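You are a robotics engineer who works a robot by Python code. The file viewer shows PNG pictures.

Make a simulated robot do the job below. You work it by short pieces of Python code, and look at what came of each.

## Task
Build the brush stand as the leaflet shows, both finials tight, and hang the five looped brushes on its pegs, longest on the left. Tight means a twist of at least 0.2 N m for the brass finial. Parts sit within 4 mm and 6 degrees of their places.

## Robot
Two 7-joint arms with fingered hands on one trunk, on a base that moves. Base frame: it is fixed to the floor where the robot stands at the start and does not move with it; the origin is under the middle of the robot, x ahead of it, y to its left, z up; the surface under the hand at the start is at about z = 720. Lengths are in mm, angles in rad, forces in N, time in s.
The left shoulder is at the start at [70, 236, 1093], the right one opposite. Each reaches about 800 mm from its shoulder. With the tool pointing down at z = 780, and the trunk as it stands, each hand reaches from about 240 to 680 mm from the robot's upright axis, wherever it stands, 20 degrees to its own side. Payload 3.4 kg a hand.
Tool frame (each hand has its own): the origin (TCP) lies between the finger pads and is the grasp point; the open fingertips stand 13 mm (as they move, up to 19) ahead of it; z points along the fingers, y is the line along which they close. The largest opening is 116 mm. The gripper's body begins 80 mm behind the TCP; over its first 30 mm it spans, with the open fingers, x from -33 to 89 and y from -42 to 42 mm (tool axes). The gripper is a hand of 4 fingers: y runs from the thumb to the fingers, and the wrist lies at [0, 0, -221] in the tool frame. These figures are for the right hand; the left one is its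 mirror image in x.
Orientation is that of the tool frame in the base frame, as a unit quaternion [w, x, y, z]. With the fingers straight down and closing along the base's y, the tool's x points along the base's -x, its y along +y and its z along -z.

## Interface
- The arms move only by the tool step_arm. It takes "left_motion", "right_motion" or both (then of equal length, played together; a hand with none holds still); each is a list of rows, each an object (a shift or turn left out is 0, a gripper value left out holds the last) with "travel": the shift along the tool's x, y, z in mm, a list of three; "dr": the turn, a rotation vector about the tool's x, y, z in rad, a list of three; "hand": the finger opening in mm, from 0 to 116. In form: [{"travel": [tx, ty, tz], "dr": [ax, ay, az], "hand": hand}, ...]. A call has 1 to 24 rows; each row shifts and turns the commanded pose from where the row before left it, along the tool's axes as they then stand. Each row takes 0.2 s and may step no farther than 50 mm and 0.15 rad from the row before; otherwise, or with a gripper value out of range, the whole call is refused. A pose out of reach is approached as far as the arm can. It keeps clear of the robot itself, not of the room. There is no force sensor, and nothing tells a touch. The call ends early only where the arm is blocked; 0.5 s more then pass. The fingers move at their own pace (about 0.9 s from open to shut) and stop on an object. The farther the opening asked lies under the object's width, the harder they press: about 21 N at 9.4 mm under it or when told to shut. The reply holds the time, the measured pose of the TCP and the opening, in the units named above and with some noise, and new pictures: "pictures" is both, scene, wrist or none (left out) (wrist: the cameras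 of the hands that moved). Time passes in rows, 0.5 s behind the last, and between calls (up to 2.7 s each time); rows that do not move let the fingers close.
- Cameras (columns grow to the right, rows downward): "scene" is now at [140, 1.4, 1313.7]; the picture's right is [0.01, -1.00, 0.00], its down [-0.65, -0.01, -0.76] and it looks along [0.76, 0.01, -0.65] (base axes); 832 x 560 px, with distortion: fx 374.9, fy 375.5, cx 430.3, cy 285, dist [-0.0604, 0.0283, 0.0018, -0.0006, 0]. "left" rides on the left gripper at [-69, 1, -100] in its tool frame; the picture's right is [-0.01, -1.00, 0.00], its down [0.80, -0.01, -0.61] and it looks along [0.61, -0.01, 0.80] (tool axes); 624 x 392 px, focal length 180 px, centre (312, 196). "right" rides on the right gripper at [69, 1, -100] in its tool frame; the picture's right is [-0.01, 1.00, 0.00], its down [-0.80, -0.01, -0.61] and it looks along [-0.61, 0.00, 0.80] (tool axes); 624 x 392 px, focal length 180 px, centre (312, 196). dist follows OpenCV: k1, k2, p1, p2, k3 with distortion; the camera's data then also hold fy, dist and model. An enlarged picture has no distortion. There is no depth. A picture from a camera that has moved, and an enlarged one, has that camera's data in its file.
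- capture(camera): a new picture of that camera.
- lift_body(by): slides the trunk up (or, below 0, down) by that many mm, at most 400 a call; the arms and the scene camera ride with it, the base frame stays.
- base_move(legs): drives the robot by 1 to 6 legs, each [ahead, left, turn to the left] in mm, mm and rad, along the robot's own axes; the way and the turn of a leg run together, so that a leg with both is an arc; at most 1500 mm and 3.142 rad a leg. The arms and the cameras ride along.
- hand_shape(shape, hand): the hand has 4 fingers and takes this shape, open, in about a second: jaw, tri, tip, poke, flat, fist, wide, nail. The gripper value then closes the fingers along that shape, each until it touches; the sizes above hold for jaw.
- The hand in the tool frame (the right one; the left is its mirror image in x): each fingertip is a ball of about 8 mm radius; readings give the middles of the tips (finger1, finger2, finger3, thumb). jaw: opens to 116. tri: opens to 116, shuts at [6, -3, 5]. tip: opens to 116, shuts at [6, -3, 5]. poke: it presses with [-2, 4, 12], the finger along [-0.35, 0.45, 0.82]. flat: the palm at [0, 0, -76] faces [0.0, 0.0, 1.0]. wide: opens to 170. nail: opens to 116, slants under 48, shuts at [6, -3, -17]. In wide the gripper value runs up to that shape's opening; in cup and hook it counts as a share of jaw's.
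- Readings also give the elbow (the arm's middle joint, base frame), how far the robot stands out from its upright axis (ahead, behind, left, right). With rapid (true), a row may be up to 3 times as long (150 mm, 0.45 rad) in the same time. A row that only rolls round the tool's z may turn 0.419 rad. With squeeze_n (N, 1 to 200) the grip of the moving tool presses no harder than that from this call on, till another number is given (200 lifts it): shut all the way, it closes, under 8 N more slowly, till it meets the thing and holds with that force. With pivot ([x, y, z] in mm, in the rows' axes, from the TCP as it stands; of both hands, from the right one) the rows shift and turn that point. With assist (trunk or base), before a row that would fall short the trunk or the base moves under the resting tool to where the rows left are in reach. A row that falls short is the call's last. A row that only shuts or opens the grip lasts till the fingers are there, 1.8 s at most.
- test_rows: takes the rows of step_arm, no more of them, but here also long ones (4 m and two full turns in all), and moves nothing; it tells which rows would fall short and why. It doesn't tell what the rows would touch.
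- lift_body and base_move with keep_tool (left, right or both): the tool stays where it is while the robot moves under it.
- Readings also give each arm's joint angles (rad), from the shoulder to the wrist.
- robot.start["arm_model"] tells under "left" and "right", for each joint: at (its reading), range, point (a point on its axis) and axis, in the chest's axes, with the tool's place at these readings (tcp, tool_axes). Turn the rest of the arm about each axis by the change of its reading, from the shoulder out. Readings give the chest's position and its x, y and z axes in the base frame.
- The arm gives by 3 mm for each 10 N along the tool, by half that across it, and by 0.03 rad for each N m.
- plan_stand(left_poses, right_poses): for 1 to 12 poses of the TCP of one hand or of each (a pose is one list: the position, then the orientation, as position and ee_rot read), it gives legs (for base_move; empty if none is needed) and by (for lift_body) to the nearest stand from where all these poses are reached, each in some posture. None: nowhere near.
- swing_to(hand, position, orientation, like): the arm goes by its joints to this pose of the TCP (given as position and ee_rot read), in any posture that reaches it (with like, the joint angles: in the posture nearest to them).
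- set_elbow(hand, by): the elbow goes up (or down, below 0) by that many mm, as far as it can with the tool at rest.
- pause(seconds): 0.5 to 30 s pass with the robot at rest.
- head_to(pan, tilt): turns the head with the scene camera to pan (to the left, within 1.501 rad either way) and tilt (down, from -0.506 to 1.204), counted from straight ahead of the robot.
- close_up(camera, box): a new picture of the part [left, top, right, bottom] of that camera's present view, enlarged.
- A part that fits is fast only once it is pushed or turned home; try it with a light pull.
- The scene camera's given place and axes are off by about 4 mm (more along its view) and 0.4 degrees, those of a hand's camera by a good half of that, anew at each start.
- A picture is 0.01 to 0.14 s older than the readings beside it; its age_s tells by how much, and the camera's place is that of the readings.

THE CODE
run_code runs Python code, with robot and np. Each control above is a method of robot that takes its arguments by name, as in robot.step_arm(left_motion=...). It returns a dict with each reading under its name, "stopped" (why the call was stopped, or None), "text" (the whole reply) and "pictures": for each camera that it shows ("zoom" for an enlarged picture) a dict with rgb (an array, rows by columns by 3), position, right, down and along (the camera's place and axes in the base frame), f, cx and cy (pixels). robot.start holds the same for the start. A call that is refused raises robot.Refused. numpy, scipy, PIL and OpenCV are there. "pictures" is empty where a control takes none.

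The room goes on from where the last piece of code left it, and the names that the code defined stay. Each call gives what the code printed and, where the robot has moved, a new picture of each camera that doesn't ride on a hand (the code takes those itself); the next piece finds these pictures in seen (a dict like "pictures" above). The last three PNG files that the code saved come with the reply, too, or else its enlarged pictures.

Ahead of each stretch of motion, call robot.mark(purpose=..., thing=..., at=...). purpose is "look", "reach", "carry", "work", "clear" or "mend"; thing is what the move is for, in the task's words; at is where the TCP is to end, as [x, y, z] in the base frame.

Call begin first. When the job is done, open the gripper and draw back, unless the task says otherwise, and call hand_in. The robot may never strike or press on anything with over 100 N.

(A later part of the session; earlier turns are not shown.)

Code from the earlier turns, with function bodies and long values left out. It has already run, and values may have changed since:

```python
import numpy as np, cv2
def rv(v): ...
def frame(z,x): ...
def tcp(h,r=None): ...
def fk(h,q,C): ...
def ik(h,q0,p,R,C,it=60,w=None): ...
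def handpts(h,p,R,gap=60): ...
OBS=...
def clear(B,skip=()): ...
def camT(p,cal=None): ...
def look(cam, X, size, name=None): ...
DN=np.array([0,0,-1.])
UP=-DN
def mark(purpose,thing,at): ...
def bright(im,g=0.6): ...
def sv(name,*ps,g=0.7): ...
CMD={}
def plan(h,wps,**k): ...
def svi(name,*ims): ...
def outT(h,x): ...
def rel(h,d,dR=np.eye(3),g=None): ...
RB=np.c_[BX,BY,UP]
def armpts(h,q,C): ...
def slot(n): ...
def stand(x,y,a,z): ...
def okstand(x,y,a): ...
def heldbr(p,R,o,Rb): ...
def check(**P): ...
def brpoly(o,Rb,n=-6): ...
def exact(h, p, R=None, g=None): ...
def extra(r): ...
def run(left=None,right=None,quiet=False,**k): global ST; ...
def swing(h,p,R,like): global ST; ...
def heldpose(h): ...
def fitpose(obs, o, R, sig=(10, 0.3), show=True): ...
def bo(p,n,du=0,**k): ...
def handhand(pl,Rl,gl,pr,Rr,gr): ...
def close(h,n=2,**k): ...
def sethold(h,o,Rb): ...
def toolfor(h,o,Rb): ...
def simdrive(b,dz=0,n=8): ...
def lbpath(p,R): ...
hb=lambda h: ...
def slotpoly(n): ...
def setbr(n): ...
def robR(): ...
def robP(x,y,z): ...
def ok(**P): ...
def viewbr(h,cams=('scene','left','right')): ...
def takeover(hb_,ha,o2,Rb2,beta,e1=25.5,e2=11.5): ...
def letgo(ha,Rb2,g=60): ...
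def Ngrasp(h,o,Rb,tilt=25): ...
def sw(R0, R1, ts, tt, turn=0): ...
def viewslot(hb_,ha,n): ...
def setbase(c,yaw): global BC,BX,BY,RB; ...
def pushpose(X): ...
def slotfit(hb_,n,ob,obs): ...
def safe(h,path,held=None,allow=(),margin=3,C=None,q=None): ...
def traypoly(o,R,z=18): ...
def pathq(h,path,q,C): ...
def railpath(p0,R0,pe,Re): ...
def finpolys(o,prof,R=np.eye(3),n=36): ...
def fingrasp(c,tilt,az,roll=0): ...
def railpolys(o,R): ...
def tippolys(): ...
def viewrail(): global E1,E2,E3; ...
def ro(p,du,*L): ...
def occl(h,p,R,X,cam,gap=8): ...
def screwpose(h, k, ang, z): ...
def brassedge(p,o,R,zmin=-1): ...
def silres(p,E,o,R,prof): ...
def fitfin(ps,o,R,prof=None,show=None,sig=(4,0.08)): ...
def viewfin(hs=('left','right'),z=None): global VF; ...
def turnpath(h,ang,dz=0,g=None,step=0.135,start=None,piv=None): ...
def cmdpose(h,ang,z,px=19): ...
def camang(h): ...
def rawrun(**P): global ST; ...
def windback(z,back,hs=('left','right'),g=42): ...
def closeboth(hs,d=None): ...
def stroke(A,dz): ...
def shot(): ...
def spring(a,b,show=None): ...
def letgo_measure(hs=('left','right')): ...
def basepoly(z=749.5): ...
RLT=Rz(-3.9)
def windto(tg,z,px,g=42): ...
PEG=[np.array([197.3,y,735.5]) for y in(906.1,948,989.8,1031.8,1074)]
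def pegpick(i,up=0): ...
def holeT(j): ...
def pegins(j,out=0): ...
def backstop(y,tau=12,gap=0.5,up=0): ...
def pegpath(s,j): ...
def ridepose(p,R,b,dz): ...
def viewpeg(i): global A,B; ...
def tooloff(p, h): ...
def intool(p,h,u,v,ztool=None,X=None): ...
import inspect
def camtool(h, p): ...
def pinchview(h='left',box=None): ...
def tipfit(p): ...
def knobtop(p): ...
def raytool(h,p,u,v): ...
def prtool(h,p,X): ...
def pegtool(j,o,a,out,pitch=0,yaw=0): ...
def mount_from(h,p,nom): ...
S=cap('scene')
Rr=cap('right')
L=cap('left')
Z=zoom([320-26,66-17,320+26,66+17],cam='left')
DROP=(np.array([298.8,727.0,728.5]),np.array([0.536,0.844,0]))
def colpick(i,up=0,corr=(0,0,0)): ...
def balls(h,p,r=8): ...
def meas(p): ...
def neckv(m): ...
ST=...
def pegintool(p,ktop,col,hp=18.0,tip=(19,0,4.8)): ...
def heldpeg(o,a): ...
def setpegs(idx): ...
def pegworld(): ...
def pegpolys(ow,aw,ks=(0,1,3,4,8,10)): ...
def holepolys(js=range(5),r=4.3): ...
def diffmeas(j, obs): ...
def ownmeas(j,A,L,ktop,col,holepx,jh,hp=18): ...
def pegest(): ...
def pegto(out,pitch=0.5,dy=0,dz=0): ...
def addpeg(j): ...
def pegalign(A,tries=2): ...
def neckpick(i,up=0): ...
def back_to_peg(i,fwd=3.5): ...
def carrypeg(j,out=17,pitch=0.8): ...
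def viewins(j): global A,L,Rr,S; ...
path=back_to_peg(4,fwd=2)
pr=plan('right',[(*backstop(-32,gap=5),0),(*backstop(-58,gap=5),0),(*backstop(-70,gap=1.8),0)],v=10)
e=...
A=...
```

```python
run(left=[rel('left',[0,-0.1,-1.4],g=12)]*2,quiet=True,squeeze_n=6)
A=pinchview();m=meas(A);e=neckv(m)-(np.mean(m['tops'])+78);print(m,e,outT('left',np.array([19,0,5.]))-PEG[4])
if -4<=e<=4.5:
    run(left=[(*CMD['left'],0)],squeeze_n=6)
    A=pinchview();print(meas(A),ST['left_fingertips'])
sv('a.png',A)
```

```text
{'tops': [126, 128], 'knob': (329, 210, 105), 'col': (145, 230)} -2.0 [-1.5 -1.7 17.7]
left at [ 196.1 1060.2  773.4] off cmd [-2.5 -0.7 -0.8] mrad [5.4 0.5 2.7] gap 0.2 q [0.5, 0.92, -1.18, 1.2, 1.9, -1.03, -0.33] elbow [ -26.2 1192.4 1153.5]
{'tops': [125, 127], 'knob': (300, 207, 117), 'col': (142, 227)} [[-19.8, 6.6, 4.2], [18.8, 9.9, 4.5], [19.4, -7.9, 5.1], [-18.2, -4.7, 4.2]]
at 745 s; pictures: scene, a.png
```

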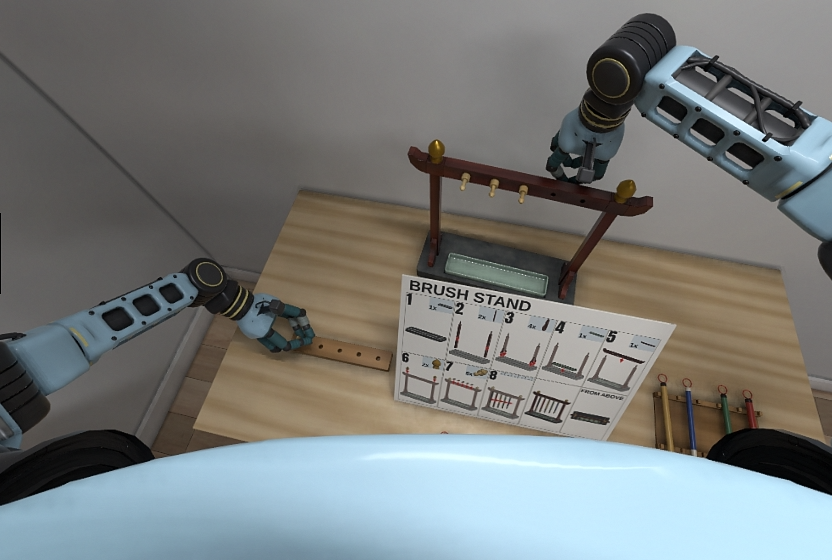

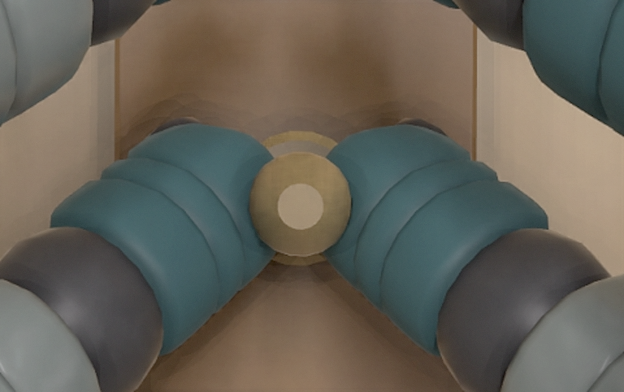

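```python
o,a=pegintool(A,(300,207),(299,198));PEGH=heldpeg(o,a);setpegs([]);JH=3
EW=np.array([0.8,-0.2,-3.0])
path=carrypeg(3,pitch=2.6);print(path[-1][1][:,2].round(3).tolist())
safe('left',path+[(path[-1][0]+RLT@[22,0,-1.5],path[-1][1],0)],held=PEGH,allow=('held-holder','held-railon'))
mark('carry','fifth peg',path[-1][0])
run(left=path,squeeze_n=6)
def viewins(j):
    global A,L,Rr,S
    A=pinchview();L=look('left',holeT(j)+RLT@[0,-72 if j<3 else -40,0],170)
    Rr=look('right',holeT(j)-[7,0,0],60);S=look('scene',holeT(j)-[12,0,0],70)
    e=pegest();print('collar - hole (rail axes)',e[0],'axis',np.round(e[1],3).tolist(),ST['left_fingertips'])
    svi('a.png',bright(A['rgb'],0.6),bright(L['rgb'],0.6))
    svi('b.png',*[bright(p['rgb'],0.6) for p in(Rr,S)])
viewins(3)
```

```text
[0.755, -0.654, -0.036]
left 27 rows; ik err 0.2 q [0.29, 0.0, -0.94, 1.45, 0.08, -0.08, 0.18] q2max 1.32 elbow [  15.1  974.1 1052.4] {'hand-leaf': (10, 22), 'hand-table': (32, 0), 'hand-holder': (12, 0), 'hand-railon': (5, 26), 'hand-pegin2': (23, 26), 'arm-leaf': (16, 26), 'held-table': (11, 0), 'held-holder': (-10, 0), 'held-railon': (-11, 26), 'held-pegin2': (20, 20)}
left at [ 392.5  634.6 1028.7] off cmd [ 0.1  1.  -2.3] mrad [-2.6  2.3  7.4] gap 0.2 q [0.19, 0.03, -0.92, 1.56, 0.05, -0.11, 0.14] elbow [  -9.2  977.5 1043.3]
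collar - hole (rail axes) [-17.1   1.   -1.4] axis [0.999, 0.007, -0.048] [[-19.8, 6.6, 4.2], [19.5, 10.6, 3.9], [19.7, -6.4, 4.1], [-18.2, -4.7, 4.2]]
at 752 s; pictures: scene, a.png, b.png
```

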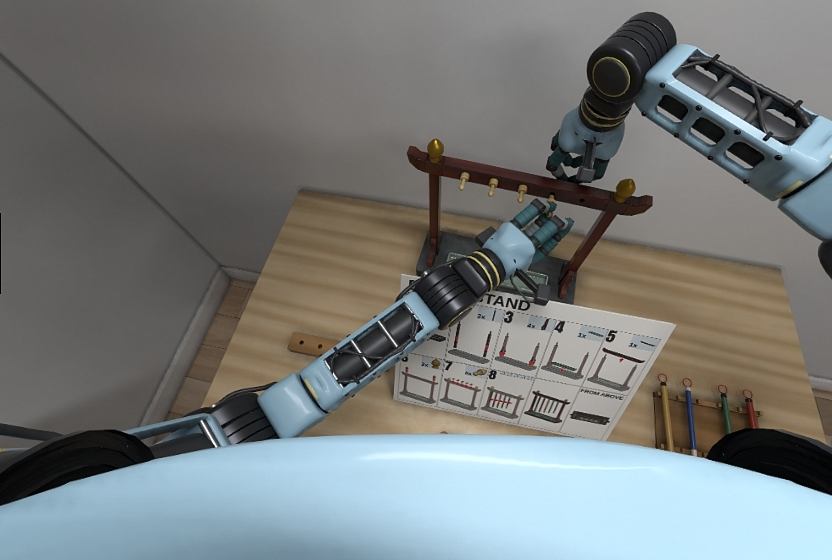

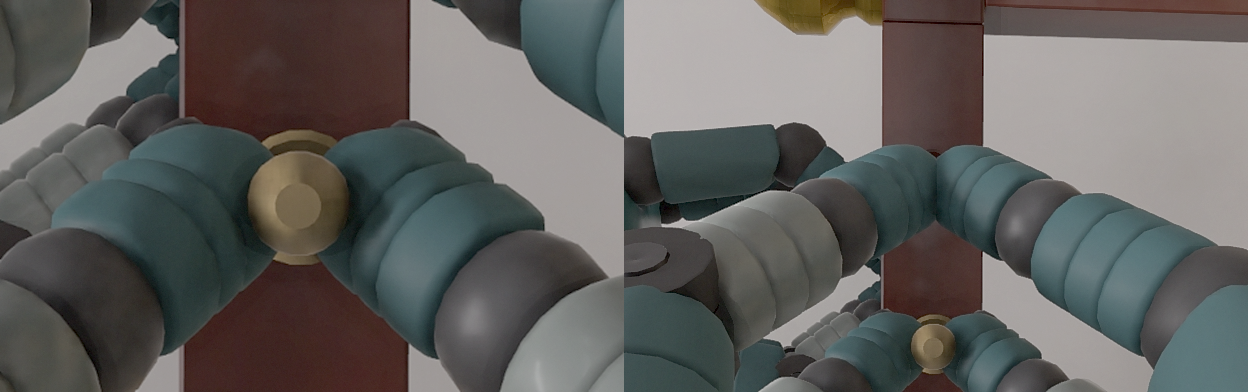

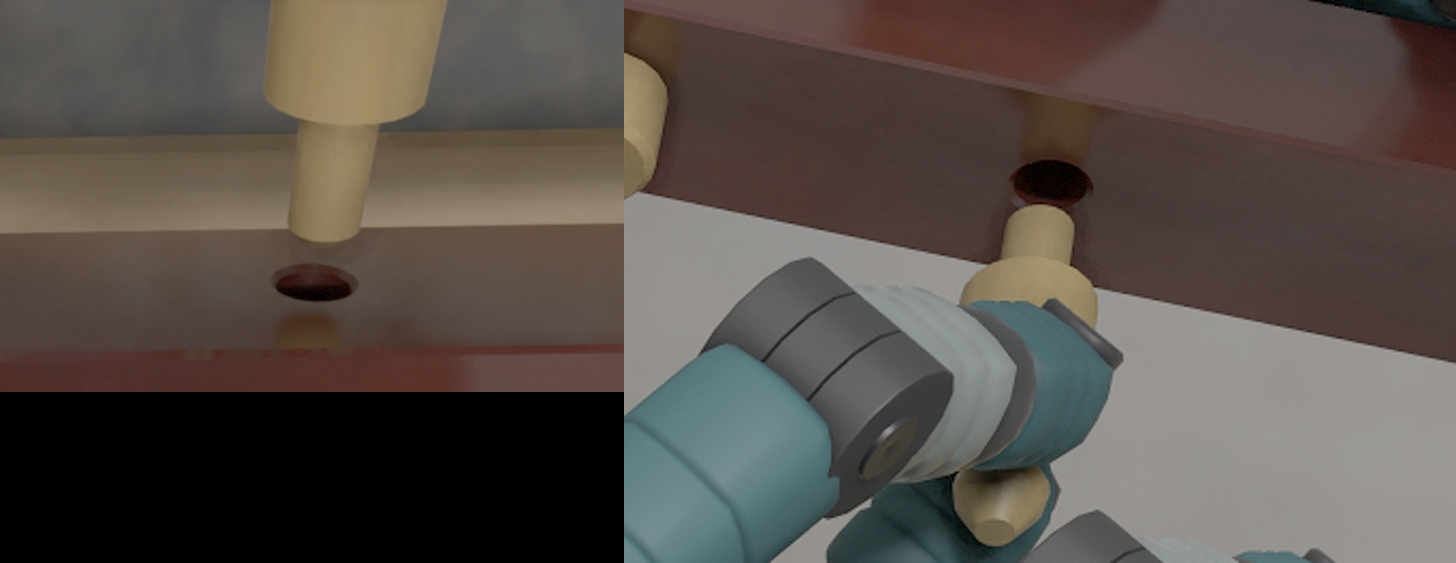

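```python
d,_=diffmeas(3,[(S,(427,186),(416,222)),(Rr,(314,282),(325,233))]);print(d,_)
dy=-d[1];dz=-d[2]*0.5;print(dy,dz)
assert abs(dy)<3 and abs(dz)<2.5
mark('work','fifth peg',pegtool(3,o,a,0)[0])
run(left=[rel('left',RLT@[1.2,dy*0.7,dz*0.7]),rel('left',RLT@[2.5,dy,dz]),rel('left',RLT@[4.5,dy,dz]),rel('left',RLT@[7,dy,dz]),rel('left',RLT@[9.5,dy,dz])],squeeze_n=6)
viewins(3)
```

```text
[-4.5  0.5 -0.7] [-0.1 -0.1 -0.1 -0.1]
-0.4568365703399579 0.32687437682678067
left at [ 401.8  633.7 1030.7] off cmd [-0.1  1.1 -0.6] mrad [-2.6  2.3  7.4] gap 0.2 q [0.22, 0.02, -0.93, 1.53, 0.06, -0.11, 0.15] elbow [  -2.6  974.3 1044. ]
collar - hole (rail axes) [-7.7  0.7  0.6] axis [0.999, 0.007, -0.048] [[-19.8, 6.6, 4.2], [19.5, 10.6, 3.9], [19.7, -6.4, 4.1], [-18.2, -4.7, 4.2]]
at 754 s; pictures: scene, a.png, b.png
```

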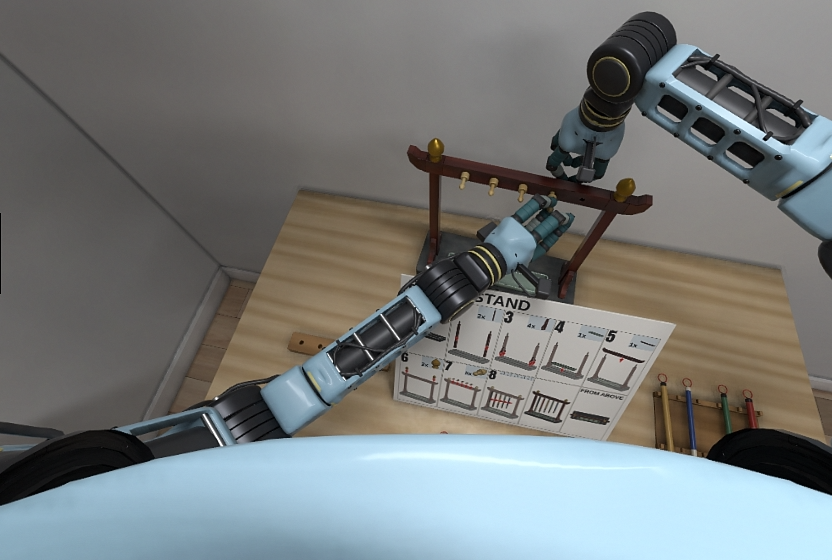

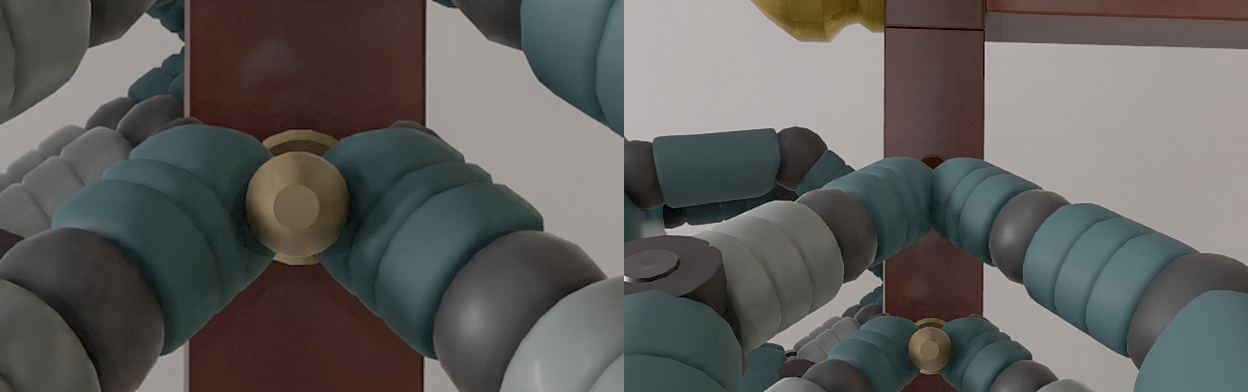

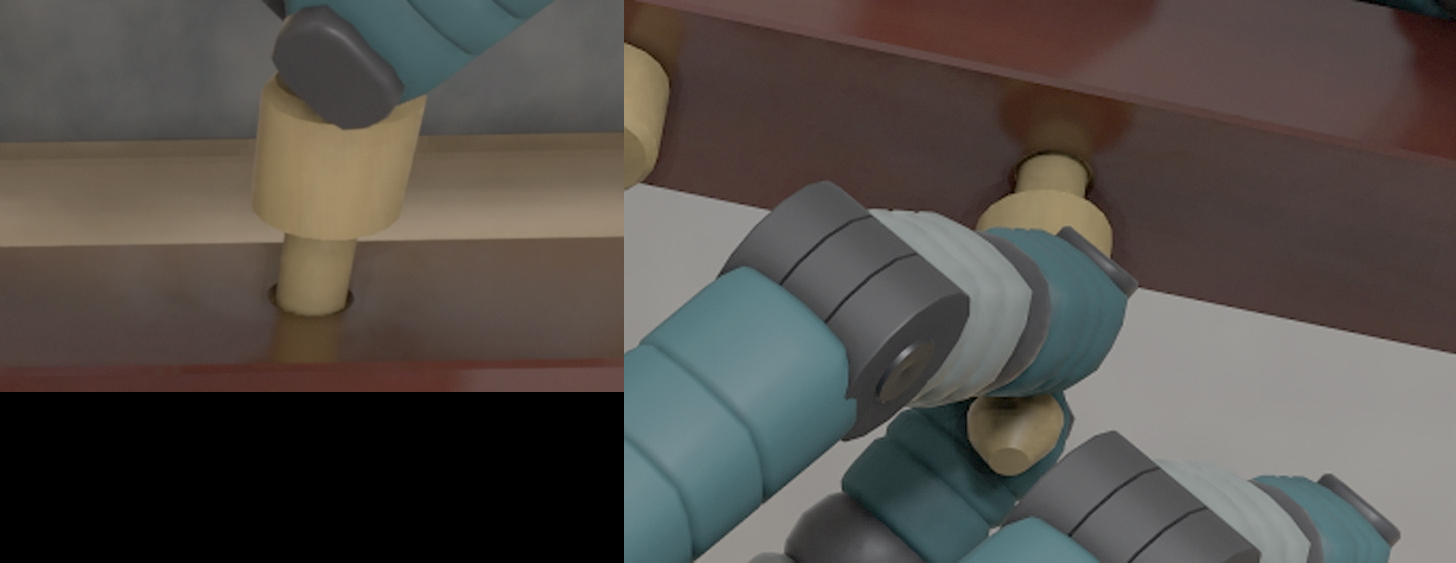

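```python
run(left=[rel('left',RLT@[x,y,z]) for x,y,z in((2,-0.2,-0.8),(4.5,-0.4,-1.3),(7,-0.7,-1.4),(9.5,-1,-1.4),(12,-1.2,-1.3),(14.5,-1.4,-1.2),(16.5,-1.5,-1.1))],squeeze_n=10)
print(np.round(tcp('right')[0]-CMD['right'][0],1))
viewins(3)
```

```text
left at [ 415.8  631.8 1028.6] off cmd [-2.4  1.9 -1.6] mrad [-2.6  2.3  7.4] gap 0.3 q [0.27, 0.0, -0.93, 1.46, 0.08, -0.09, 0.16] elbow [  11.5  967.4 1052.2]
[ 1.6  0.6 -0.3]
collar - hole (rail axes) [ 6.4 -0.2 -1.5] axis [0.999, 0.007, -0.048] [[-19.8, 6.6, 4.2], [18.1, 9.2, 4.3], [19.7, -6.4, 4.1], [-17.6, -3.4, 3.6]]
at 755 s; pictures: scene, a.png, b.png
```

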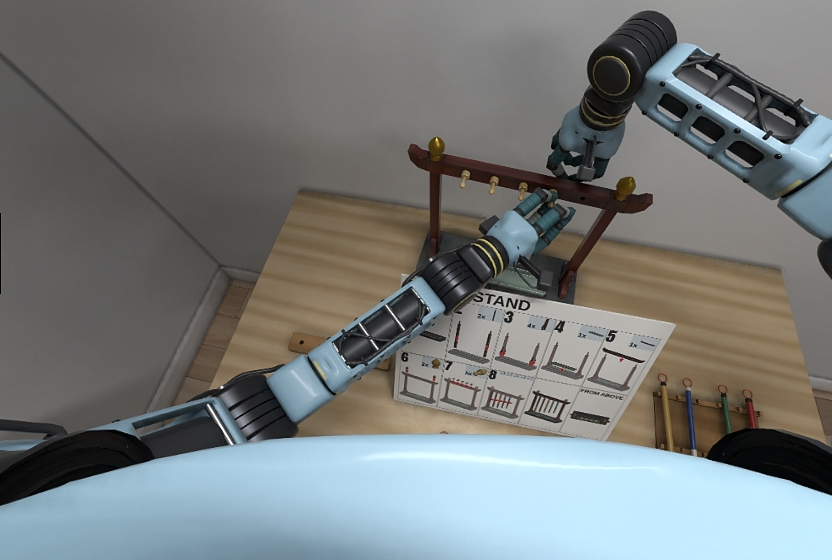

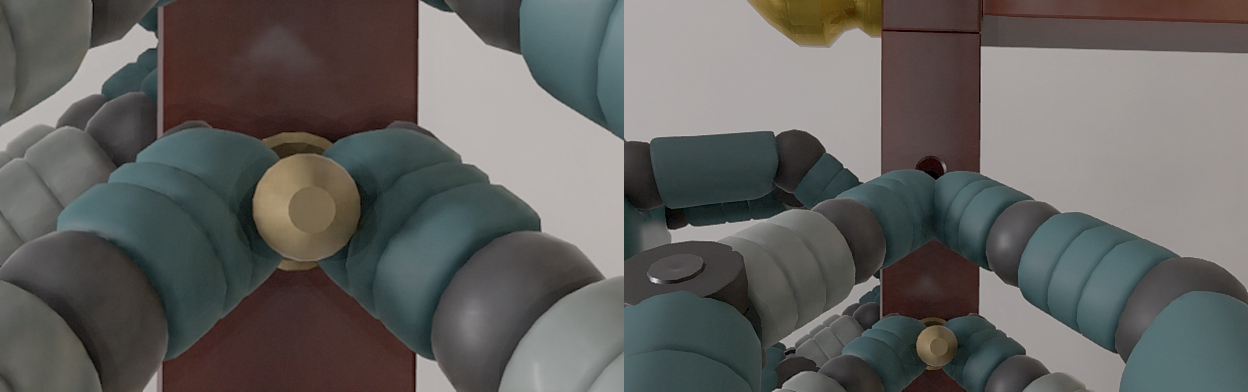

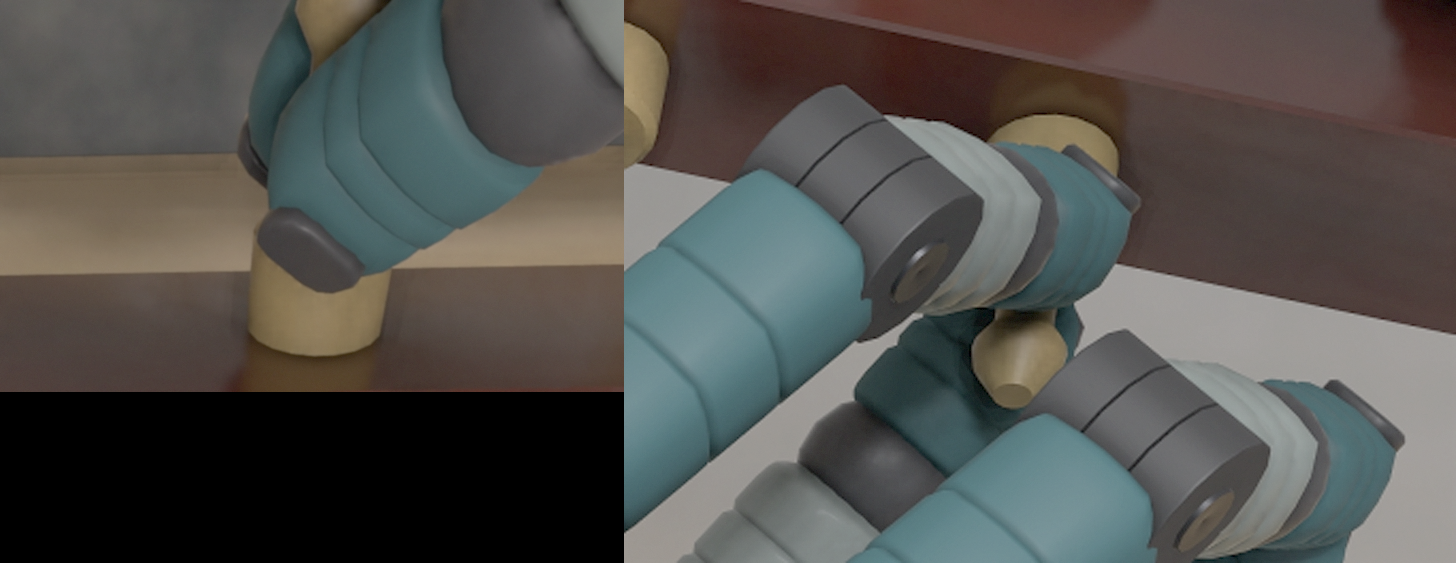

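```python
run(left=[rel('left',RLT@[1.5,0,0])]*2,squeeze_n=10,quiet=True)
run(left=[rel('left',RLT@[x,0,0.4]) for x in(-3,-6.5,-10,-12.5)],squeeze_n=8)
viewins(3)
```

```text
left at [ 408.2  631.  1029.3] off cmd [ 0.9  0.3 -1.3] mrad [1.8 1.2 8.9] gap 0.2 q [0.24, 0.01, -0.93, 1.5, 0.07, -0.1, 0.16] elbow [   3.4  973.  1048.3]
collar - hole (rail axes) [-1.2 -1.5 -0.7] axis [0.999, 0.009, -0.047] [[-19.8, 6.6, 4.2], [18.1, 9.2, 4.3], [18.6, -7.6, 4.5], [-18.1, -5.1, 3.9]]
at 757 s; pictures: scene, a.png, b.png
```

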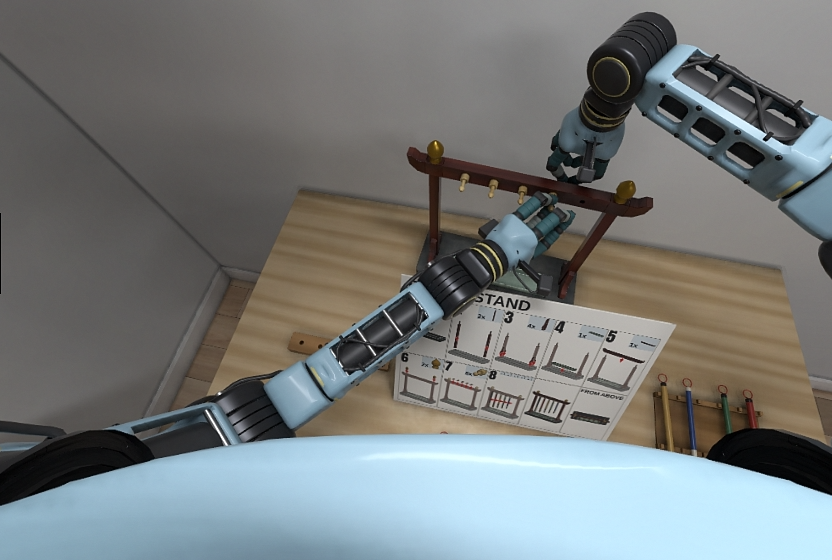

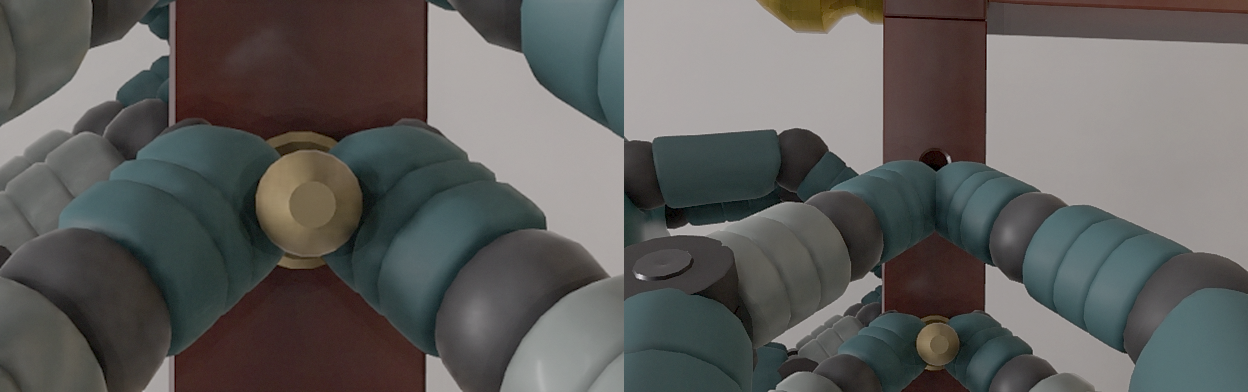

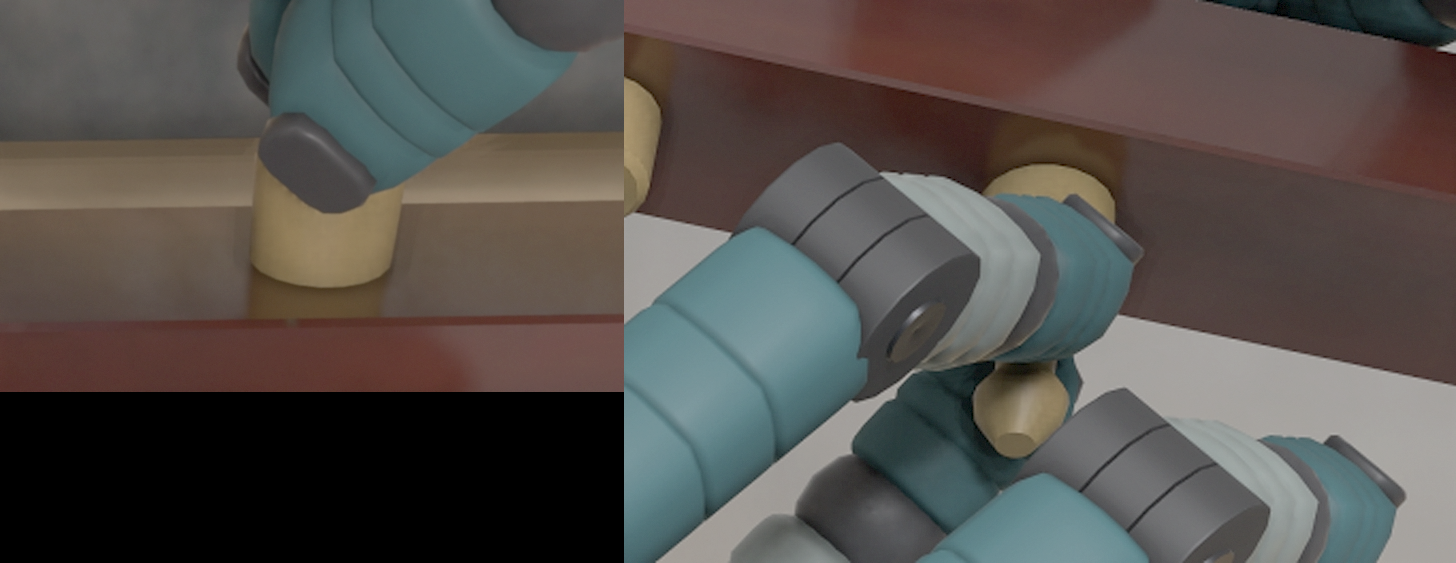

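```python
addpeg(3)
cZ,MZ=camT(Z)
def rayZ(u,v): return MZ@np.array([(u-312)/180,(v-196)/180,1])
for uv in[(699/2.2,200/2.2),(780/2.2,102/2.2),(868/2.2,0)]:
    d=rayZ(*uv);print(cZ+d*(770-cZ[1])/d[1])
print(np.round(handpts('left',np.zeros(3),np.eye(3),22),0).tolist())
print({k:(np.round(v[0]).tolist(),v[2]) for k,v in OBS.items() if k[:2] in('br','bu','po','tr','wa')})
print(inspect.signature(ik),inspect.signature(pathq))
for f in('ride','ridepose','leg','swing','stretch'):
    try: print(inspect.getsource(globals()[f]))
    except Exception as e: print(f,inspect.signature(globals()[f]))
```

```text
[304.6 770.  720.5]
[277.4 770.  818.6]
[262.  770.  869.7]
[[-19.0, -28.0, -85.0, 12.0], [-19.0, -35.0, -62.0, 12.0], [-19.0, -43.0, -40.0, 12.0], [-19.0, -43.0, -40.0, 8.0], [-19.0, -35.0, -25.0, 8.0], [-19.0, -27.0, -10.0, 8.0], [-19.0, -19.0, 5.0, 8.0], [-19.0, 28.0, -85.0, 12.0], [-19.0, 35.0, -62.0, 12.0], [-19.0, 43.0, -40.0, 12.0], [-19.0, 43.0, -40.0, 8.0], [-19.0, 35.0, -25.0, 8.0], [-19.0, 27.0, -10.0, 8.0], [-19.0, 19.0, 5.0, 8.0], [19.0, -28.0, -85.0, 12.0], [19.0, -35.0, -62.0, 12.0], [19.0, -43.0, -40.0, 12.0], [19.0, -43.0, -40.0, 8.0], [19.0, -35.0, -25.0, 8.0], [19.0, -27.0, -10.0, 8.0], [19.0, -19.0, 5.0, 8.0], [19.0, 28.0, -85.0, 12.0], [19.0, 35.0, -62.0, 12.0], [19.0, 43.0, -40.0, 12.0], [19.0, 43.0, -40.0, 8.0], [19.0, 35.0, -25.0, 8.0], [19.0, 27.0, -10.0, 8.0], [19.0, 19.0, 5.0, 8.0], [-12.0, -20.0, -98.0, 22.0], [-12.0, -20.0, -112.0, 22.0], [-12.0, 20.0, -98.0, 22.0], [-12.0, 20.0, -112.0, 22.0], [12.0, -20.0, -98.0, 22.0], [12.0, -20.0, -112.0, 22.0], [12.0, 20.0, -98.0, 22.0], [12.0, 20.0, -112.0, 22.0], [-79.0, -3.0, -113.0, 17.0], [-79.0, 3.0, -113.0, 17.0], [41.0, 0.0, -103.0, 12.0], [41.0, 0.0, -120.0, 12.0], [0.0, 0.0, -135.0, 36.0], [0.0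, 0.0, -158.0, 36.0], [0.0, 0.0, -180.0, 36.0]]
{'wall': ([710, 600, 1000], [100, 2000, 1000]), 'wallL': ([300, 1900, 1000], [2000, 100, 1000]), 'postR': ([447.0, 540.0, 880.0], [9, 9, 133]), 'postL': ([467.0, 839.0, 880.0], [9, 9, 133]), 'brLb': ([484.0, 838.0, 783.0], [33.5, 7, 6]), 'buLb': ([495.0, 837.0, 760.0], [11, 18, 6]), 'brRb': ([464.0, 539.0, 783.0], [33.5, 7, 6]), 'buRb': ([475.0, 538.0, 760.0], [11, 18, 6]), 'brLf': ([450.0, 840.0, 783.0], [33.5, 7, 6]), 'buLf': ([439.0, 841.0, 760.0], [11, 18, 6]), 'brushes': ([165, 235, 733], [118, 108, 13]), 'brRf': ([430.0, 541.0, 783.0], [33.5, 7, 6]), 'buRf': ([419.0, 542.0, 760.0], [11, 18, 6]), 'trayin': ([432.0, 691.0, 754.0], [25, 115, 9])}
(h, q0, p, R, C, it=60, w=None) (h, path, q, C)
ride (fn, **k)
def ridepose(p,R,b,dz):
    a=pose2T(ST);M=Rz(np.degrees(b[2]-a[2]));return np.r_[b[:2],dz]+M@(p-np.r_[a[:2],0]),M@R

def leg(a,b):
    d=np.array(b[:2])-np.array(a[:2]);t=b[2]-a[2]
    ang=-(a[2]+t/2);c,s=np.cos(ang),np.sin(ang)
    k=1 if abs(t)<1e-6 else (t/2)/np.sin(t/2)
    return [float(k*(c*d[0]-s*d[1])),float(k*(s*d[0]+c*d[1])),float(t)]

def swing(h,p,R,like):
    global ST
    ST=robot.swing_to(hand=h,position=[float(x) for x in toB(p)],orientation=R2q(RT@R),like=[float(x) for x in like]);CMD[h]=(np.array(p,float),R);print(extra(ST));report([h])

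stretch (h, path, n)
at 757 s; pictures: none, as the robot has not moved
```

```python
nS=np.array([0.962,0,0.274]);RS=np.c_[nS,[0,1,0],np.cross(nS,[0,1,0])]
del OBS['strut']
for nm,y in(('strutL',769),('strutR',519)): OBS[nm]=(np.array([275,y,826.])-75*nS,RS,[75,2,112])
OBS['plate']=([218,644,720],np.eye(3),[97,211,1.5])
OBS['trayin']=(np.array([432,691,754.]),RB,[25,115,9])
def dirv(deg): return np.array([np.sin(np.radians(deg)),np.cos(np.radians(deg)),0])   # from +Y toward +X
def rakepose(ball,lean,phi):
    l=dirv(lean);c=np.array([l[1],-l[0],0]);z=-l*np.sin(np.radians(phi))+DN*np.cos(np.radians(phi));R=frame(z,-c)
    return np.array(ball,float)-R@[19,0,4.5],R
def liepose(col,lean,phi):
    l=dirv(lean);s,c=np.sin(np.radians(phi)),np.cos(np.radians(phi));z=-l*s+DN*c;R=frame(z,l*c+DN*s)
    return np.array(col,float)-R@[19,0,4.2],R
def hclear(p,R,g): return {k:round(float(d),1) for k,d in clear(handpts('left',p,R,g)).items() if d<25}
kD=DROP[1];cD=np.array([kD[1],-kD[0],0]);colD=DROP[0]+5*kD
for lean in(32,42,52):
    for phi in(20,28,35):
        p,R=rakepose((colD-17.5*cD)*[1,1,0]+[0,0,733],lean,phi);print('rake',lean,phi,hclear(p,R,0),(p-221*R[:,2]).round())
for X in(332,340):
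  for lean in(0,15,32,45):
    for phi in(45,55):
        p,R=liepose([X,728,728],lean,phi);print('grip',X,lean,phi,hclear(p,R,22),(p-221*R[:,2]).round())
```

```text
rake 32 20 {'table': 1.3, 'strutL': -0.1, 'plate': -0.2} [344. 796. 945.]
rake 32 28 {'table': 0.3, 'strutL': -0.9, 'plate': -1.2} [359. 820. 932.]
rake 32 35 {'table': -0.5, 'strutL': -1.2, 'plate': -2.0} [371. 840. 918.]
rake 42 20 {'table': 1.3, 'strutL': 2.2, 'plate': -0.2} [352. 785. 945.]
rake 42 28 {'table': 0.3, 'strutL': 1.6, 'plate': -1.2} [372. 807. 932.]
rake 42 35 {'table': -0.5, 'strutL': 1.2, 'plate': -2.0} [387. 824. 918.]
rake 52 20 {'table': 1.3, 'strutL': 5.4, 'plate': -0.2} [359. 773. 945.]
rake 52 28 {'table': 0.3, 'strutL': 4.9, 'plate': -1.2} [382. 791. 932.]
rake 52 35 {'table': -0.5, 'strutL': 4.5, 'plate': -2.0} [400. 805. 918.]
grip 332 0 45 {'table': -1.1, 'base': 18.0, 'trayin': 24.4, 'strutL': -4.8, 'plate': -2.6} [332. 874. 901.]
grip 332 0 55 {'table': -1.0, 'base': 17.0, 'trayin': 24.7, 'strutL': -9.7, 'plate': -2.5} [332. 902. 873.]
grip 332 15 45 {'table': -1.1, 'base': 11.1, 'trayin': 17.0, 'strutL': -7.7, 'plate': -2.6} [370. 869. 901.]
grip 332 15 55 {'table': -1.0, 'base': 8.4, 'trayin': 16.0, 'strutL': -7.2, 'plate': -2.5} [377. 896. 873.]
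grip 332 32 45 {'table': -1.1, 'base': 7.1, 'trayin': 12.5, 'strutL': 4.6, 'plate': -2.5} [409. 852. 901.]
grip 332 32 55 {'table': -1.0, 'base': 2.7, 'postL': 16.4, 'brLf': 13.5, 'buLf': 19.9, 'trayin': 8.2, 'strutL': 4.1, 'plate': -2.4} [424. 875. 873.]
grip 332 45 45 {'table': -1.1, 'base': 6.8, 'postL': 11.6, 'trayin': 10.6, 'strutL': 6.4, 'plate': -1.8} [435. 831. 901.]
grip 332 45 55 {'table': -1.0, 'base': 1.5, 'postL': -9.1, 'brLb': 20.7, 'brLf': -0.4, 'buLf': 18.2, 'trayin': 2.1, 'strutL': 11.8, 'plate': -1.7} [455. 851. 873.]
grip 340 0 45 {'table': -1.1, 'base': 10.6, 'trayin': 16.4, 'strutL': -4.1, 'plate': -0.1} [340. 874. 901.]
grip 340 0 55 {'table': -1.0, 'base': 9.1, 'trayin': 16.8, 'strutL': -9.2, 'plate': 0.0} [340. 902. 873.]
grip 340 15 45 {'table': -1.1, 'base': 4.2, 'trayin': 9.0, 'strutL': -0.0, 'plate': 0.3} [378. 869. 901.]
grip 340 15 55 {'table': -1.0, 'base': 0.6, 'trayin': 8.0, 'strutL': -0.0, 'plate': 0.4} [385. 896. 873.]
grip 340 32 45 {'table': -1.1, 'base': 0.8, 'postL': 19.8, 'trayin': 4.5, 'strutL': 10.5, 'plate': 1.9} [417. 852. 901.]
grip 340 32 55 {'table': -1.0, 'base': -4.8, 'postL': 8.4, 'brLf': 7.2, 'buLf': 13.1, 'trayin': 0.3, 'strutL': 11.7, 'plate': 2.0} [432. 875. 873.]
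grip 340 45 45 {'table': -1.1, 'base': 0.6, 'postL': 4.5, 'trayin': 4.2, 'strutL': 13.8, 'plate': 4.1} [443. 831. 901.]
grip 340 45 55 {'table': -1.0, 'base': -5.8, 'postL': -17.0, 'brLb': 14.4, 'brLf': -2.7, 'buLf': 17.1, 'trayin': -5.0, 'strutL': 19.5, 'plate': 4.1} [463. 851. 873.]
at 757 s; pictures: none, as the robot has not moved
```

```python
neckD=DROP[0]+17.5*kD
def cagepose(mid,lean,phi,roll,pair=19,camtop=True):
    l=dirv(lean);s,c=np.sin(np.radians(phi)),np.cos(np.radians(phi));z=-l*s+DN*c;x=l*c+DN*s
    if not camtop: x=-x
    R=rv(l*np.radians(roll))@frame(z,x)
    return np.array(mid,float)-R@[pair,0,4.5],R
print(rv(dirv(32)*0.2)@UP)
def finepts(p,R,g):
    B=[]
    for x in(-19,19):
        for s in(-1,1):
            t=np.array([x,s*(g/2+8),4.5]);k=np.array([x,s*(36+0.3*g),-40.]);b=np.array([x,s*28,-85.])
            B+=[[*(t+(k-t)*u),8.3] for u in np.linspace(0,1,10)]+[[*(k+(b-k)*u),12] for u in np.linspace(0,1,6)]
    B=np.array(B);B[:,:3]=B[:,:3]@R.T+p
    H=handpts('left',p,R,g)[28:];w=p-221*R[:,2]
    return np.vstack([B,H,[[*w,42]]])
res=[]
for lean in(32,40,48,56):
  for phi in(10,20,30,40,50):
    for roll in(0,8,16,24):
      for pair,ct in((19,True),(-19,False)):
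        g=13;zc=721.5+9+(g/2+8)*np.sin(np.radians(roll))
        p,R=cagepose([*neckD[:2],zc],lean,phi,roll,pair,ct);cl=clear(finepts(p,R,g));cl.pop('plate');cl.pop('table')
        k=min(cl,key=cl.get);res.append((round(float(cl[k]),1),k,lean,phi,roll,pair,(p-221*R[:,2]).round().tolist()))
for r in sorted(res,reverse=True)[:40]: print(r)
```

```text
[ 0.2 -0.1  1. ]
(5.3, 'strutL', 48, 10, 24, 19, [385.0, 687.0, 942.0])
(5.3, 'strutL', 48, 10, 24, -19, [385.0, 687.0, 942.0])
(5.2, 'strutL', 56, 10, 24, 19, [376.0, 677.0, 942.0])
(5.2, 'strutL', 56, 10, 24, -19, [376.0, 677.0, 942.0])
(4.8, 'strutL', 56, 20, 24, 19, [407.0, 701.0, 936.0])
(4.8, 'strutL', 56, 20, 24, -19, [407.0, 701.0, 936.0])
(4.4, 'strutL', 56, 30, 24, 19, [435.0, 727.0, 923.0])
(4.4, 'strutL', 56, 30, 24, -19, [435.0, 727.0, 923.0])
(4.4, 'strutL', 48, 20, 24, 19, [412.0, 715.0, 936.0])
(4.4, 'strutL', 48, 20, 24, -19, [412.0, 715.0, 936.0])
(4.0, 'strutL', 56, 40, 24, 19, [458.0, 752.0, 905.0])
(3.9, 'strutL', 40, 20, 24, 19, [414.0, 730.0, 936.0])
(3.9, 'strutL', 40, 20, 24, -19, [414.0, 730.0, 936.0])
(3.7, 'strutL', 48, 30, 24, 19, [435.0, 744.0, 923.0])
(3.7, 'strutL', 48, 30, 24, -19, [435.0, 744.0, 923.0])
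(3.7, 'strutL', 40, 10, 24, 19, [392.0, 699.0, 942.0])
(3.7, 'strutL', 40, 10, 24, -19, [392.0, 699.0, 942.0])
(3.5, 'strutL', 56, 50, 24, 19, [478.0, 778.0, 882.0])
(3.0, 'strutL', 48, 40, 24, 19, [455.0, 773.0, 905.0])
(2.7, 'strutL', 40, 30, 24, 19, [434.0, 762.0, 923.0])
(2.7, 'strutL', 40, 30, 24, -19, [434.0, 762.0, 923.0])
(2.5, 'strutL', 32, 10, 24, 19, [397.0, 711.0, 942.0])
(2.5, 'strutL', 32, 10, 24, -19, [397.0, 711.0, 942.0])
(2.4, 'strutL', 32, 20, 24, 19, [415.0, 745.0, 936.0])
(2.4, 'strutL', 32, 20, 24, -19, [415.0, 745.0, 936.0])
(2.2, 'trayin', 56, 40, 24, -19, [458.0, 752.0, 905.0])
(2.2, 'trayin', 48, 40, 24, -19, [455.0, 773.0, 905.0])
(1.5, 'strutL', 56, 20, 16, 19, [391.0, 725.0, 944.0])
(1.5, 'strutL', 56, 20, 16, -19, [391.0, 725.0, 944.0])
(1.4, 'strutL', 32, 30, 24, 19, [430.0, 779.0, 923.0])
(1.4, 'strutL', 32, 30, 24, -19, [430.0, 779.0, 923.0])
(1.3, 'strutL', 56, 40, 16, 19, [445.0, 772.0, 912.0])
(1.3, 'strutL', 56, 40, 16, -19, [445.0, 772.0, 912.0])
(1.3, 'strutL', 56, 30, 16, 19, [420.0, 749.0, 931.0])
(1.3, 'strutL', 56, 30, 16, -19, [420.0, 749.0, 931.0])
(1.2, 'strutL', 56, 10, 16, 19, [360.0, 702.0, 951.0])
(1.2, 'strutL', 56, 10, 16, -19, [360.0, 702.0, 951.0])
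(0.2, 'strutL', 48, 20, 16, 19, [393.0, 737.0, 944.0])
(0.2, 'strutL', 48, 20, 16, -19, [393.0, 737.0, 944.0])
(0.1, 'strutL', 48, 30, 16, 19, [418.0, 764.0, 931.0])
at 757 s; pictures: none, as the robot has not moved
```

```python
for lean in(32,38):
  for phi in(-5,0,5,10):
    for roll in(6,10,14):
        g=20;zc=721.5+9.8+(g/2+8)*np.sin(np.radians(roll))
        p,R=cagepose([*colD[:2],zc],lean,phi,roll);cl=clear(finepts(p,R,g));cl.pop('plate');cl.pop('table')
        print(lean,phi,roll,{k:round(float(v),1) for k,v in cl.items() if v<30},(p-221*R[:,2]).round().tolist())
print(robot.start['arm_model']['left']['joints'] if 'joints' in robot.start['arm_model']['left'] else robot.start['arm_model']['left'])
print([(x,y,a) for x in(-12,-25,-40) for y in(860,870,880,890) for a in(-15,-8,0,8) if okstand(x,y,a)])
```

```text
32 -5 6 {'leaf': -8.7, 'strutL': 7.4} [301.0, 686.0, 955.0]
32 -5 10 {'leaf': 3.1, 'strutL': 9.2} [314.0, 678.0, 954.0]
32 -5 14 {'leaf': 15.3, 'strutL': 11.2} [327.0, 670.0, 952.0]
32 0 6 {'leaf': -0.7, 'strutL': 4.1} [311.0, 703.0, 957.0]
32 0 10 {'leaf': 11.2, 'strutL': 6.0} [325.0, 694.0, 956.0]
32 0 14 {'leaf': 23.6, 'strutL': 7.9} [338.0, 686.0, 954.0]
32 5 6 {'leaf': 8.0, 'strutL': 0.8} [322.0, 719.0, 958.0]
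32 5 10 {'leaf': 20.1, 'strutL': 2.7} [335.0, 711.0, 957.0]
32 5 14 {'strutL': 4.6} [348.0, 703.0, 955.0]
32 10 6 {'leaf': 17.5, 'strutL': -2.5} [332.0, 736.0, 957.0]
32 10 10 {'leaf': 29.8, 'strutL': -0.7} [346.0, 728.0, 956.0]
32 10 14 {'strutL': 1.2} [359.0, 720.0, 954.0]
38 -5 6 {'leaf': -12.8, 'strutL': 4.0} [296.0, 686.0, 955.0]
38 -5 10 {'leaf': -1.8, 'strutL': 6.1} [308.0, 677.0, 954.0]
38 -5 14 {'leaf': 9.6, 'strutL': 8.3} [320.0, 668.0, 952.0]
38 0 6 {'leaf': -3.4, 'strutL': 0.9} [308.0, 702.0, 957.0]
38 0 10 {'leaf': 7.7, 'strutL': 3.1} [321.0, 692.0, 956.0]
38 0 14 {'leaf': 19.3, 'strutL': 5.3} [333.0, 683.0, 954.0]
38 5 6 {'leaf': 6.8, 'strutL': -2.1} [321.0, 717.0, 958.0]
38 5 10 {'leaf': 18.0, 'strutL': -0.0} [333.0, 708.0, 957.0]
38 5 14 {'leaf': 29.9, 'strutL': 2.2} [345.0, 698.0, 955.0]
38 10 6 {'leaf': 17.8, 'strutL': -5.2} [333.0, 733.0, 957.0]
38 10 10 {'leaf': 29.3, 'strutL': -3.1} [345.0, 723.0, 956.0]
38 10 14 {'strutL': -0.9} [357.0, 714.0, 954.0]
{'at': [1.2535, 0.81158, -0.89623, 1.62682, 1.35612, -2.01167, 2.26317], 'range': [[-1.15192, 2.96706], [-0.40143, 2.56563], [-2.56563, 2.56563], [0.03491, 2.51327], [-2.86234, 2.86234], [-2.00713, 2.00713], [-3.00197, 3.00197]], 'point': [[66.5, 169.1, 0.3], [66.5, 236.0, 0.3], [120.3, 295.5, -17.1], [266.6, 418.9, -45.8], [353.9, 382.7, -9.4], [497.1, 263.6, 79.3], [497.4, 263.6, 24.3]], 'axis': [[0.0, -1.0, -0.0001], [0.309, -0.0001, 0.9511], [-0.6547, -0.7254, 0.2126], [0.1896, -0.4298, -0.8828], [-0.6939, 0.5775, -0.4302], [-0.6384, -0.7697, -0.0036], [-0.0052, -0.0003, 1.0]], 'slides': [False, False, False, False, False, False, False], 'tcp': [498.3, 263.6, -142.1], 'tool_axes': [[-1.0, 0.0, -0.0052], [0.0, 1.0, 0.0003], [0.0052, 0.0003, -1.0]]}
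[(-12, 860, 0), (-12, 870, 0), (-25, 860, 0), (-25, 870, 0), (-40, 860, -8), (-40, 860, 0), (-40, 870, 0)]
at 757 s; pictures: none, as the robot has not moved
```

```python
QR=np.array(robot.start['arm_model']['left']['range'])
def swivels(h,p,R,C,q0,n=14,step=14):
    # family of postures along the elbow's circle
    q,ep,er=ik(h,np.array(q0,float),p,R,C,it=200)
    if ep>1: return []
    out=[q]
    for sg in(1,-1):
        qq=q.copy();prev=None
        for k in range(n):
            J=[]
            f0=fk(h,qq,C)
            for i in range(7):
                J.append(np.r_[np.cross(f0[3][i],f0[0]-f0[2][i]),200*f0[3][i]])
            nv=np.linalg.svd(np.array(J).T)[2][-1]
            if prev is None: nv=nv*np.sign(nv[0])*sg
            elif nv@prev<0: nv=-nv
            prev=nv;qq,ep,er=ik(h,qq+nv*0.17,p,R,C)
            if ep>1 or er>0.01: break
            out.append(qq.copy())
    return out
qs=np.array([0.9,0.5,-1.2,1.2,1.7,-1.3,0.0])
out=[]
for st in((-12,875,0),(-40,880,-15)):
 for z in(1080,1150,1220):
  C=stand(*st,z)
  for lean,phi,roll in((29,0,14),(27,6,14),(25,10,14),(27,10,18)):
    g=19;zc=721.5+9.5+(g/2+8)*np.sin(np.radians(roll))
    p,R=cagepose([*colD[:2],zc],lean,phi,roll);cl=clear(finepts(p,R,g));hs=min(cl['strutL'],cl['leaf'])
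    best=[(round(float(min(clear(armpts('left',q,C)).values())),1),np.round(q,2).tolist(),fk('left',q,C)[2][3].round().tolist()) for q in swivels('left',p,R,C,qs)]
    if best: print(st,z,lean,phi,roll,'hand',round(hs,1),max(best))
```

```text
(-12, 875, 0) 1080 29 0 14 hand 9.4 (-8.9, [1.4, -0.4, -1.85, 1.07, 1.74, -1.45, 0.96], [291.0, 979.0, 1033.0])
(-12, 875, 0) 1080 27 6 14 hand 6.1 (10.2, [1.64, -0.4, -2.09, 1.16, 2.16, -1.16, 0.89], [297.0, 981.0, 1084.0])
(-12, 875, 0) 1080 25 10 14 hand 4.2 (17.5, [1.69, -0.37, -2.14, 1.22, 2.28, -1.06, 0.86], [301.0, 990.0, 1096.0])
(-12, 875, 0) 1080 27 10 18 hand 5.0 (19.5, [1.65, -0.4, -2.14, 1.1, 2.33, -1.16, 0.78], [297.0, 982.0, 1084.0])
(-12, 875, 0) 1150 27 6 14 hand 6.1 (5.4, [1.33, -0.4, -2.03, 0.98, 1.86, -1.21, 0.87], [286.0, 980.0, 1080.0])
(-12, 875, 0) 1150 25 10 14 hand 4.2 (16.2, [1.45, -0.4, -2.19, 1.05, 2.13, -1.04, 0.83], [294.0, 983.0, 1106.0])
(-12, 875, 0) 1150 27 10 18 hand 5.0 (12.9, [1.32, -0.4, -2.05, 0.91, 2.0, -1.22, 0.76], [286.0, 981.0, 1079.0])
(-12, 875, 0) 1220 25 10 14 hand 4.2 (1.6, [1.05, -0.4, -1.96, 0.75, 1.68, -1.16, 0.75], [259.0, 980.0, 1092.0])
(-40, 880, -15) 1080 29 0 14 hand 9.4 (9.8, [1.74, -0.19, -2.2, 1.31, 2.2, -1.13, 0.97], [320.0, 950.0, 1109.0])
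(-40, 880, -15) 1080 27 6 14 hand 6.1 (20.5, [1.84, -0.18, -2.31, 1.38, 2.42, -0.95, 0.88], [318.0, 955.0, 1134.0])
(-40, 880, -15) 1080 25 10 14 hand 4.2 (27.3, [1.83, -0.11, -2.3, 1.43, 2.42, -0.89, 0.89], [328.0, 972.0, 1133.0])
(-40, 880, -15) 1080 27 10 18 hand 5.0 (32.9, [1.28, 0.08, -1.63, 1.34, 1.67, -1.43, 1.05], [338.0, 1017.0, 1001.0])
(-40, 880, -15) 1150 29 0 14 hand 9.4 (9.9, [1.51, -0.22, -2.21, 1.15, 2.04, -1.11, 0.96], [316.0, 944.0, 1118.0])
(-40, 880, -15) 1150 27 6 14 hand 6.1 (20.8, [1.66, -0.25, -2.41, 1.23, 2.39, -0.88, 0.83], [315.0, 939.0, 1153.0])
(-40, 880, -15) 1150 25 10 14 hand 4.2 (27.3, [1.7, -0.23, -2.45, 1.29, 2.51, -0.78, 0.77], [318.0, 945.0, 1163.0])
(-40, 880, -15) 1150 27 10 18 hand 5.0 (28.0, [1.23, 0.01, -1.79, 1.18, 1.71, -1.27, 0.95], [327.0, 1001.0, 1054.0])
(-40, 880, -15) 1220 29 0 14 hand 9.4 (5.1, [1.34, -0.35, -2.4, 0.89, 2.15, -1.02, 0.82], [288.0, 921.0, 1144.0])
(-40, 880, -15) 1220 27 6 14 hand 6.1 (18.5, [1.36, -0.25, -2.35, 0.99, 2.16, -0.92, 0.82], [305.0, 942.0, 1148.0])
(-40, 880, -15) 1220 25 10 14 hand 4.2 (26.0, [1.37, -0.18, -2.32, 1.05, 2.17, -0.86, 0.82], [315.0, 957.0, 1149.0])
(-40, 880, -15) 1220 27 10 18 hand 5.0 (25.9, [1.2, -0.13, -2.05, 0.92, 1.91, -1.09, 0.78], [306.0, 968.0, 1112.0])
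at 757 s; pictures: none, as the robot has not moved
```

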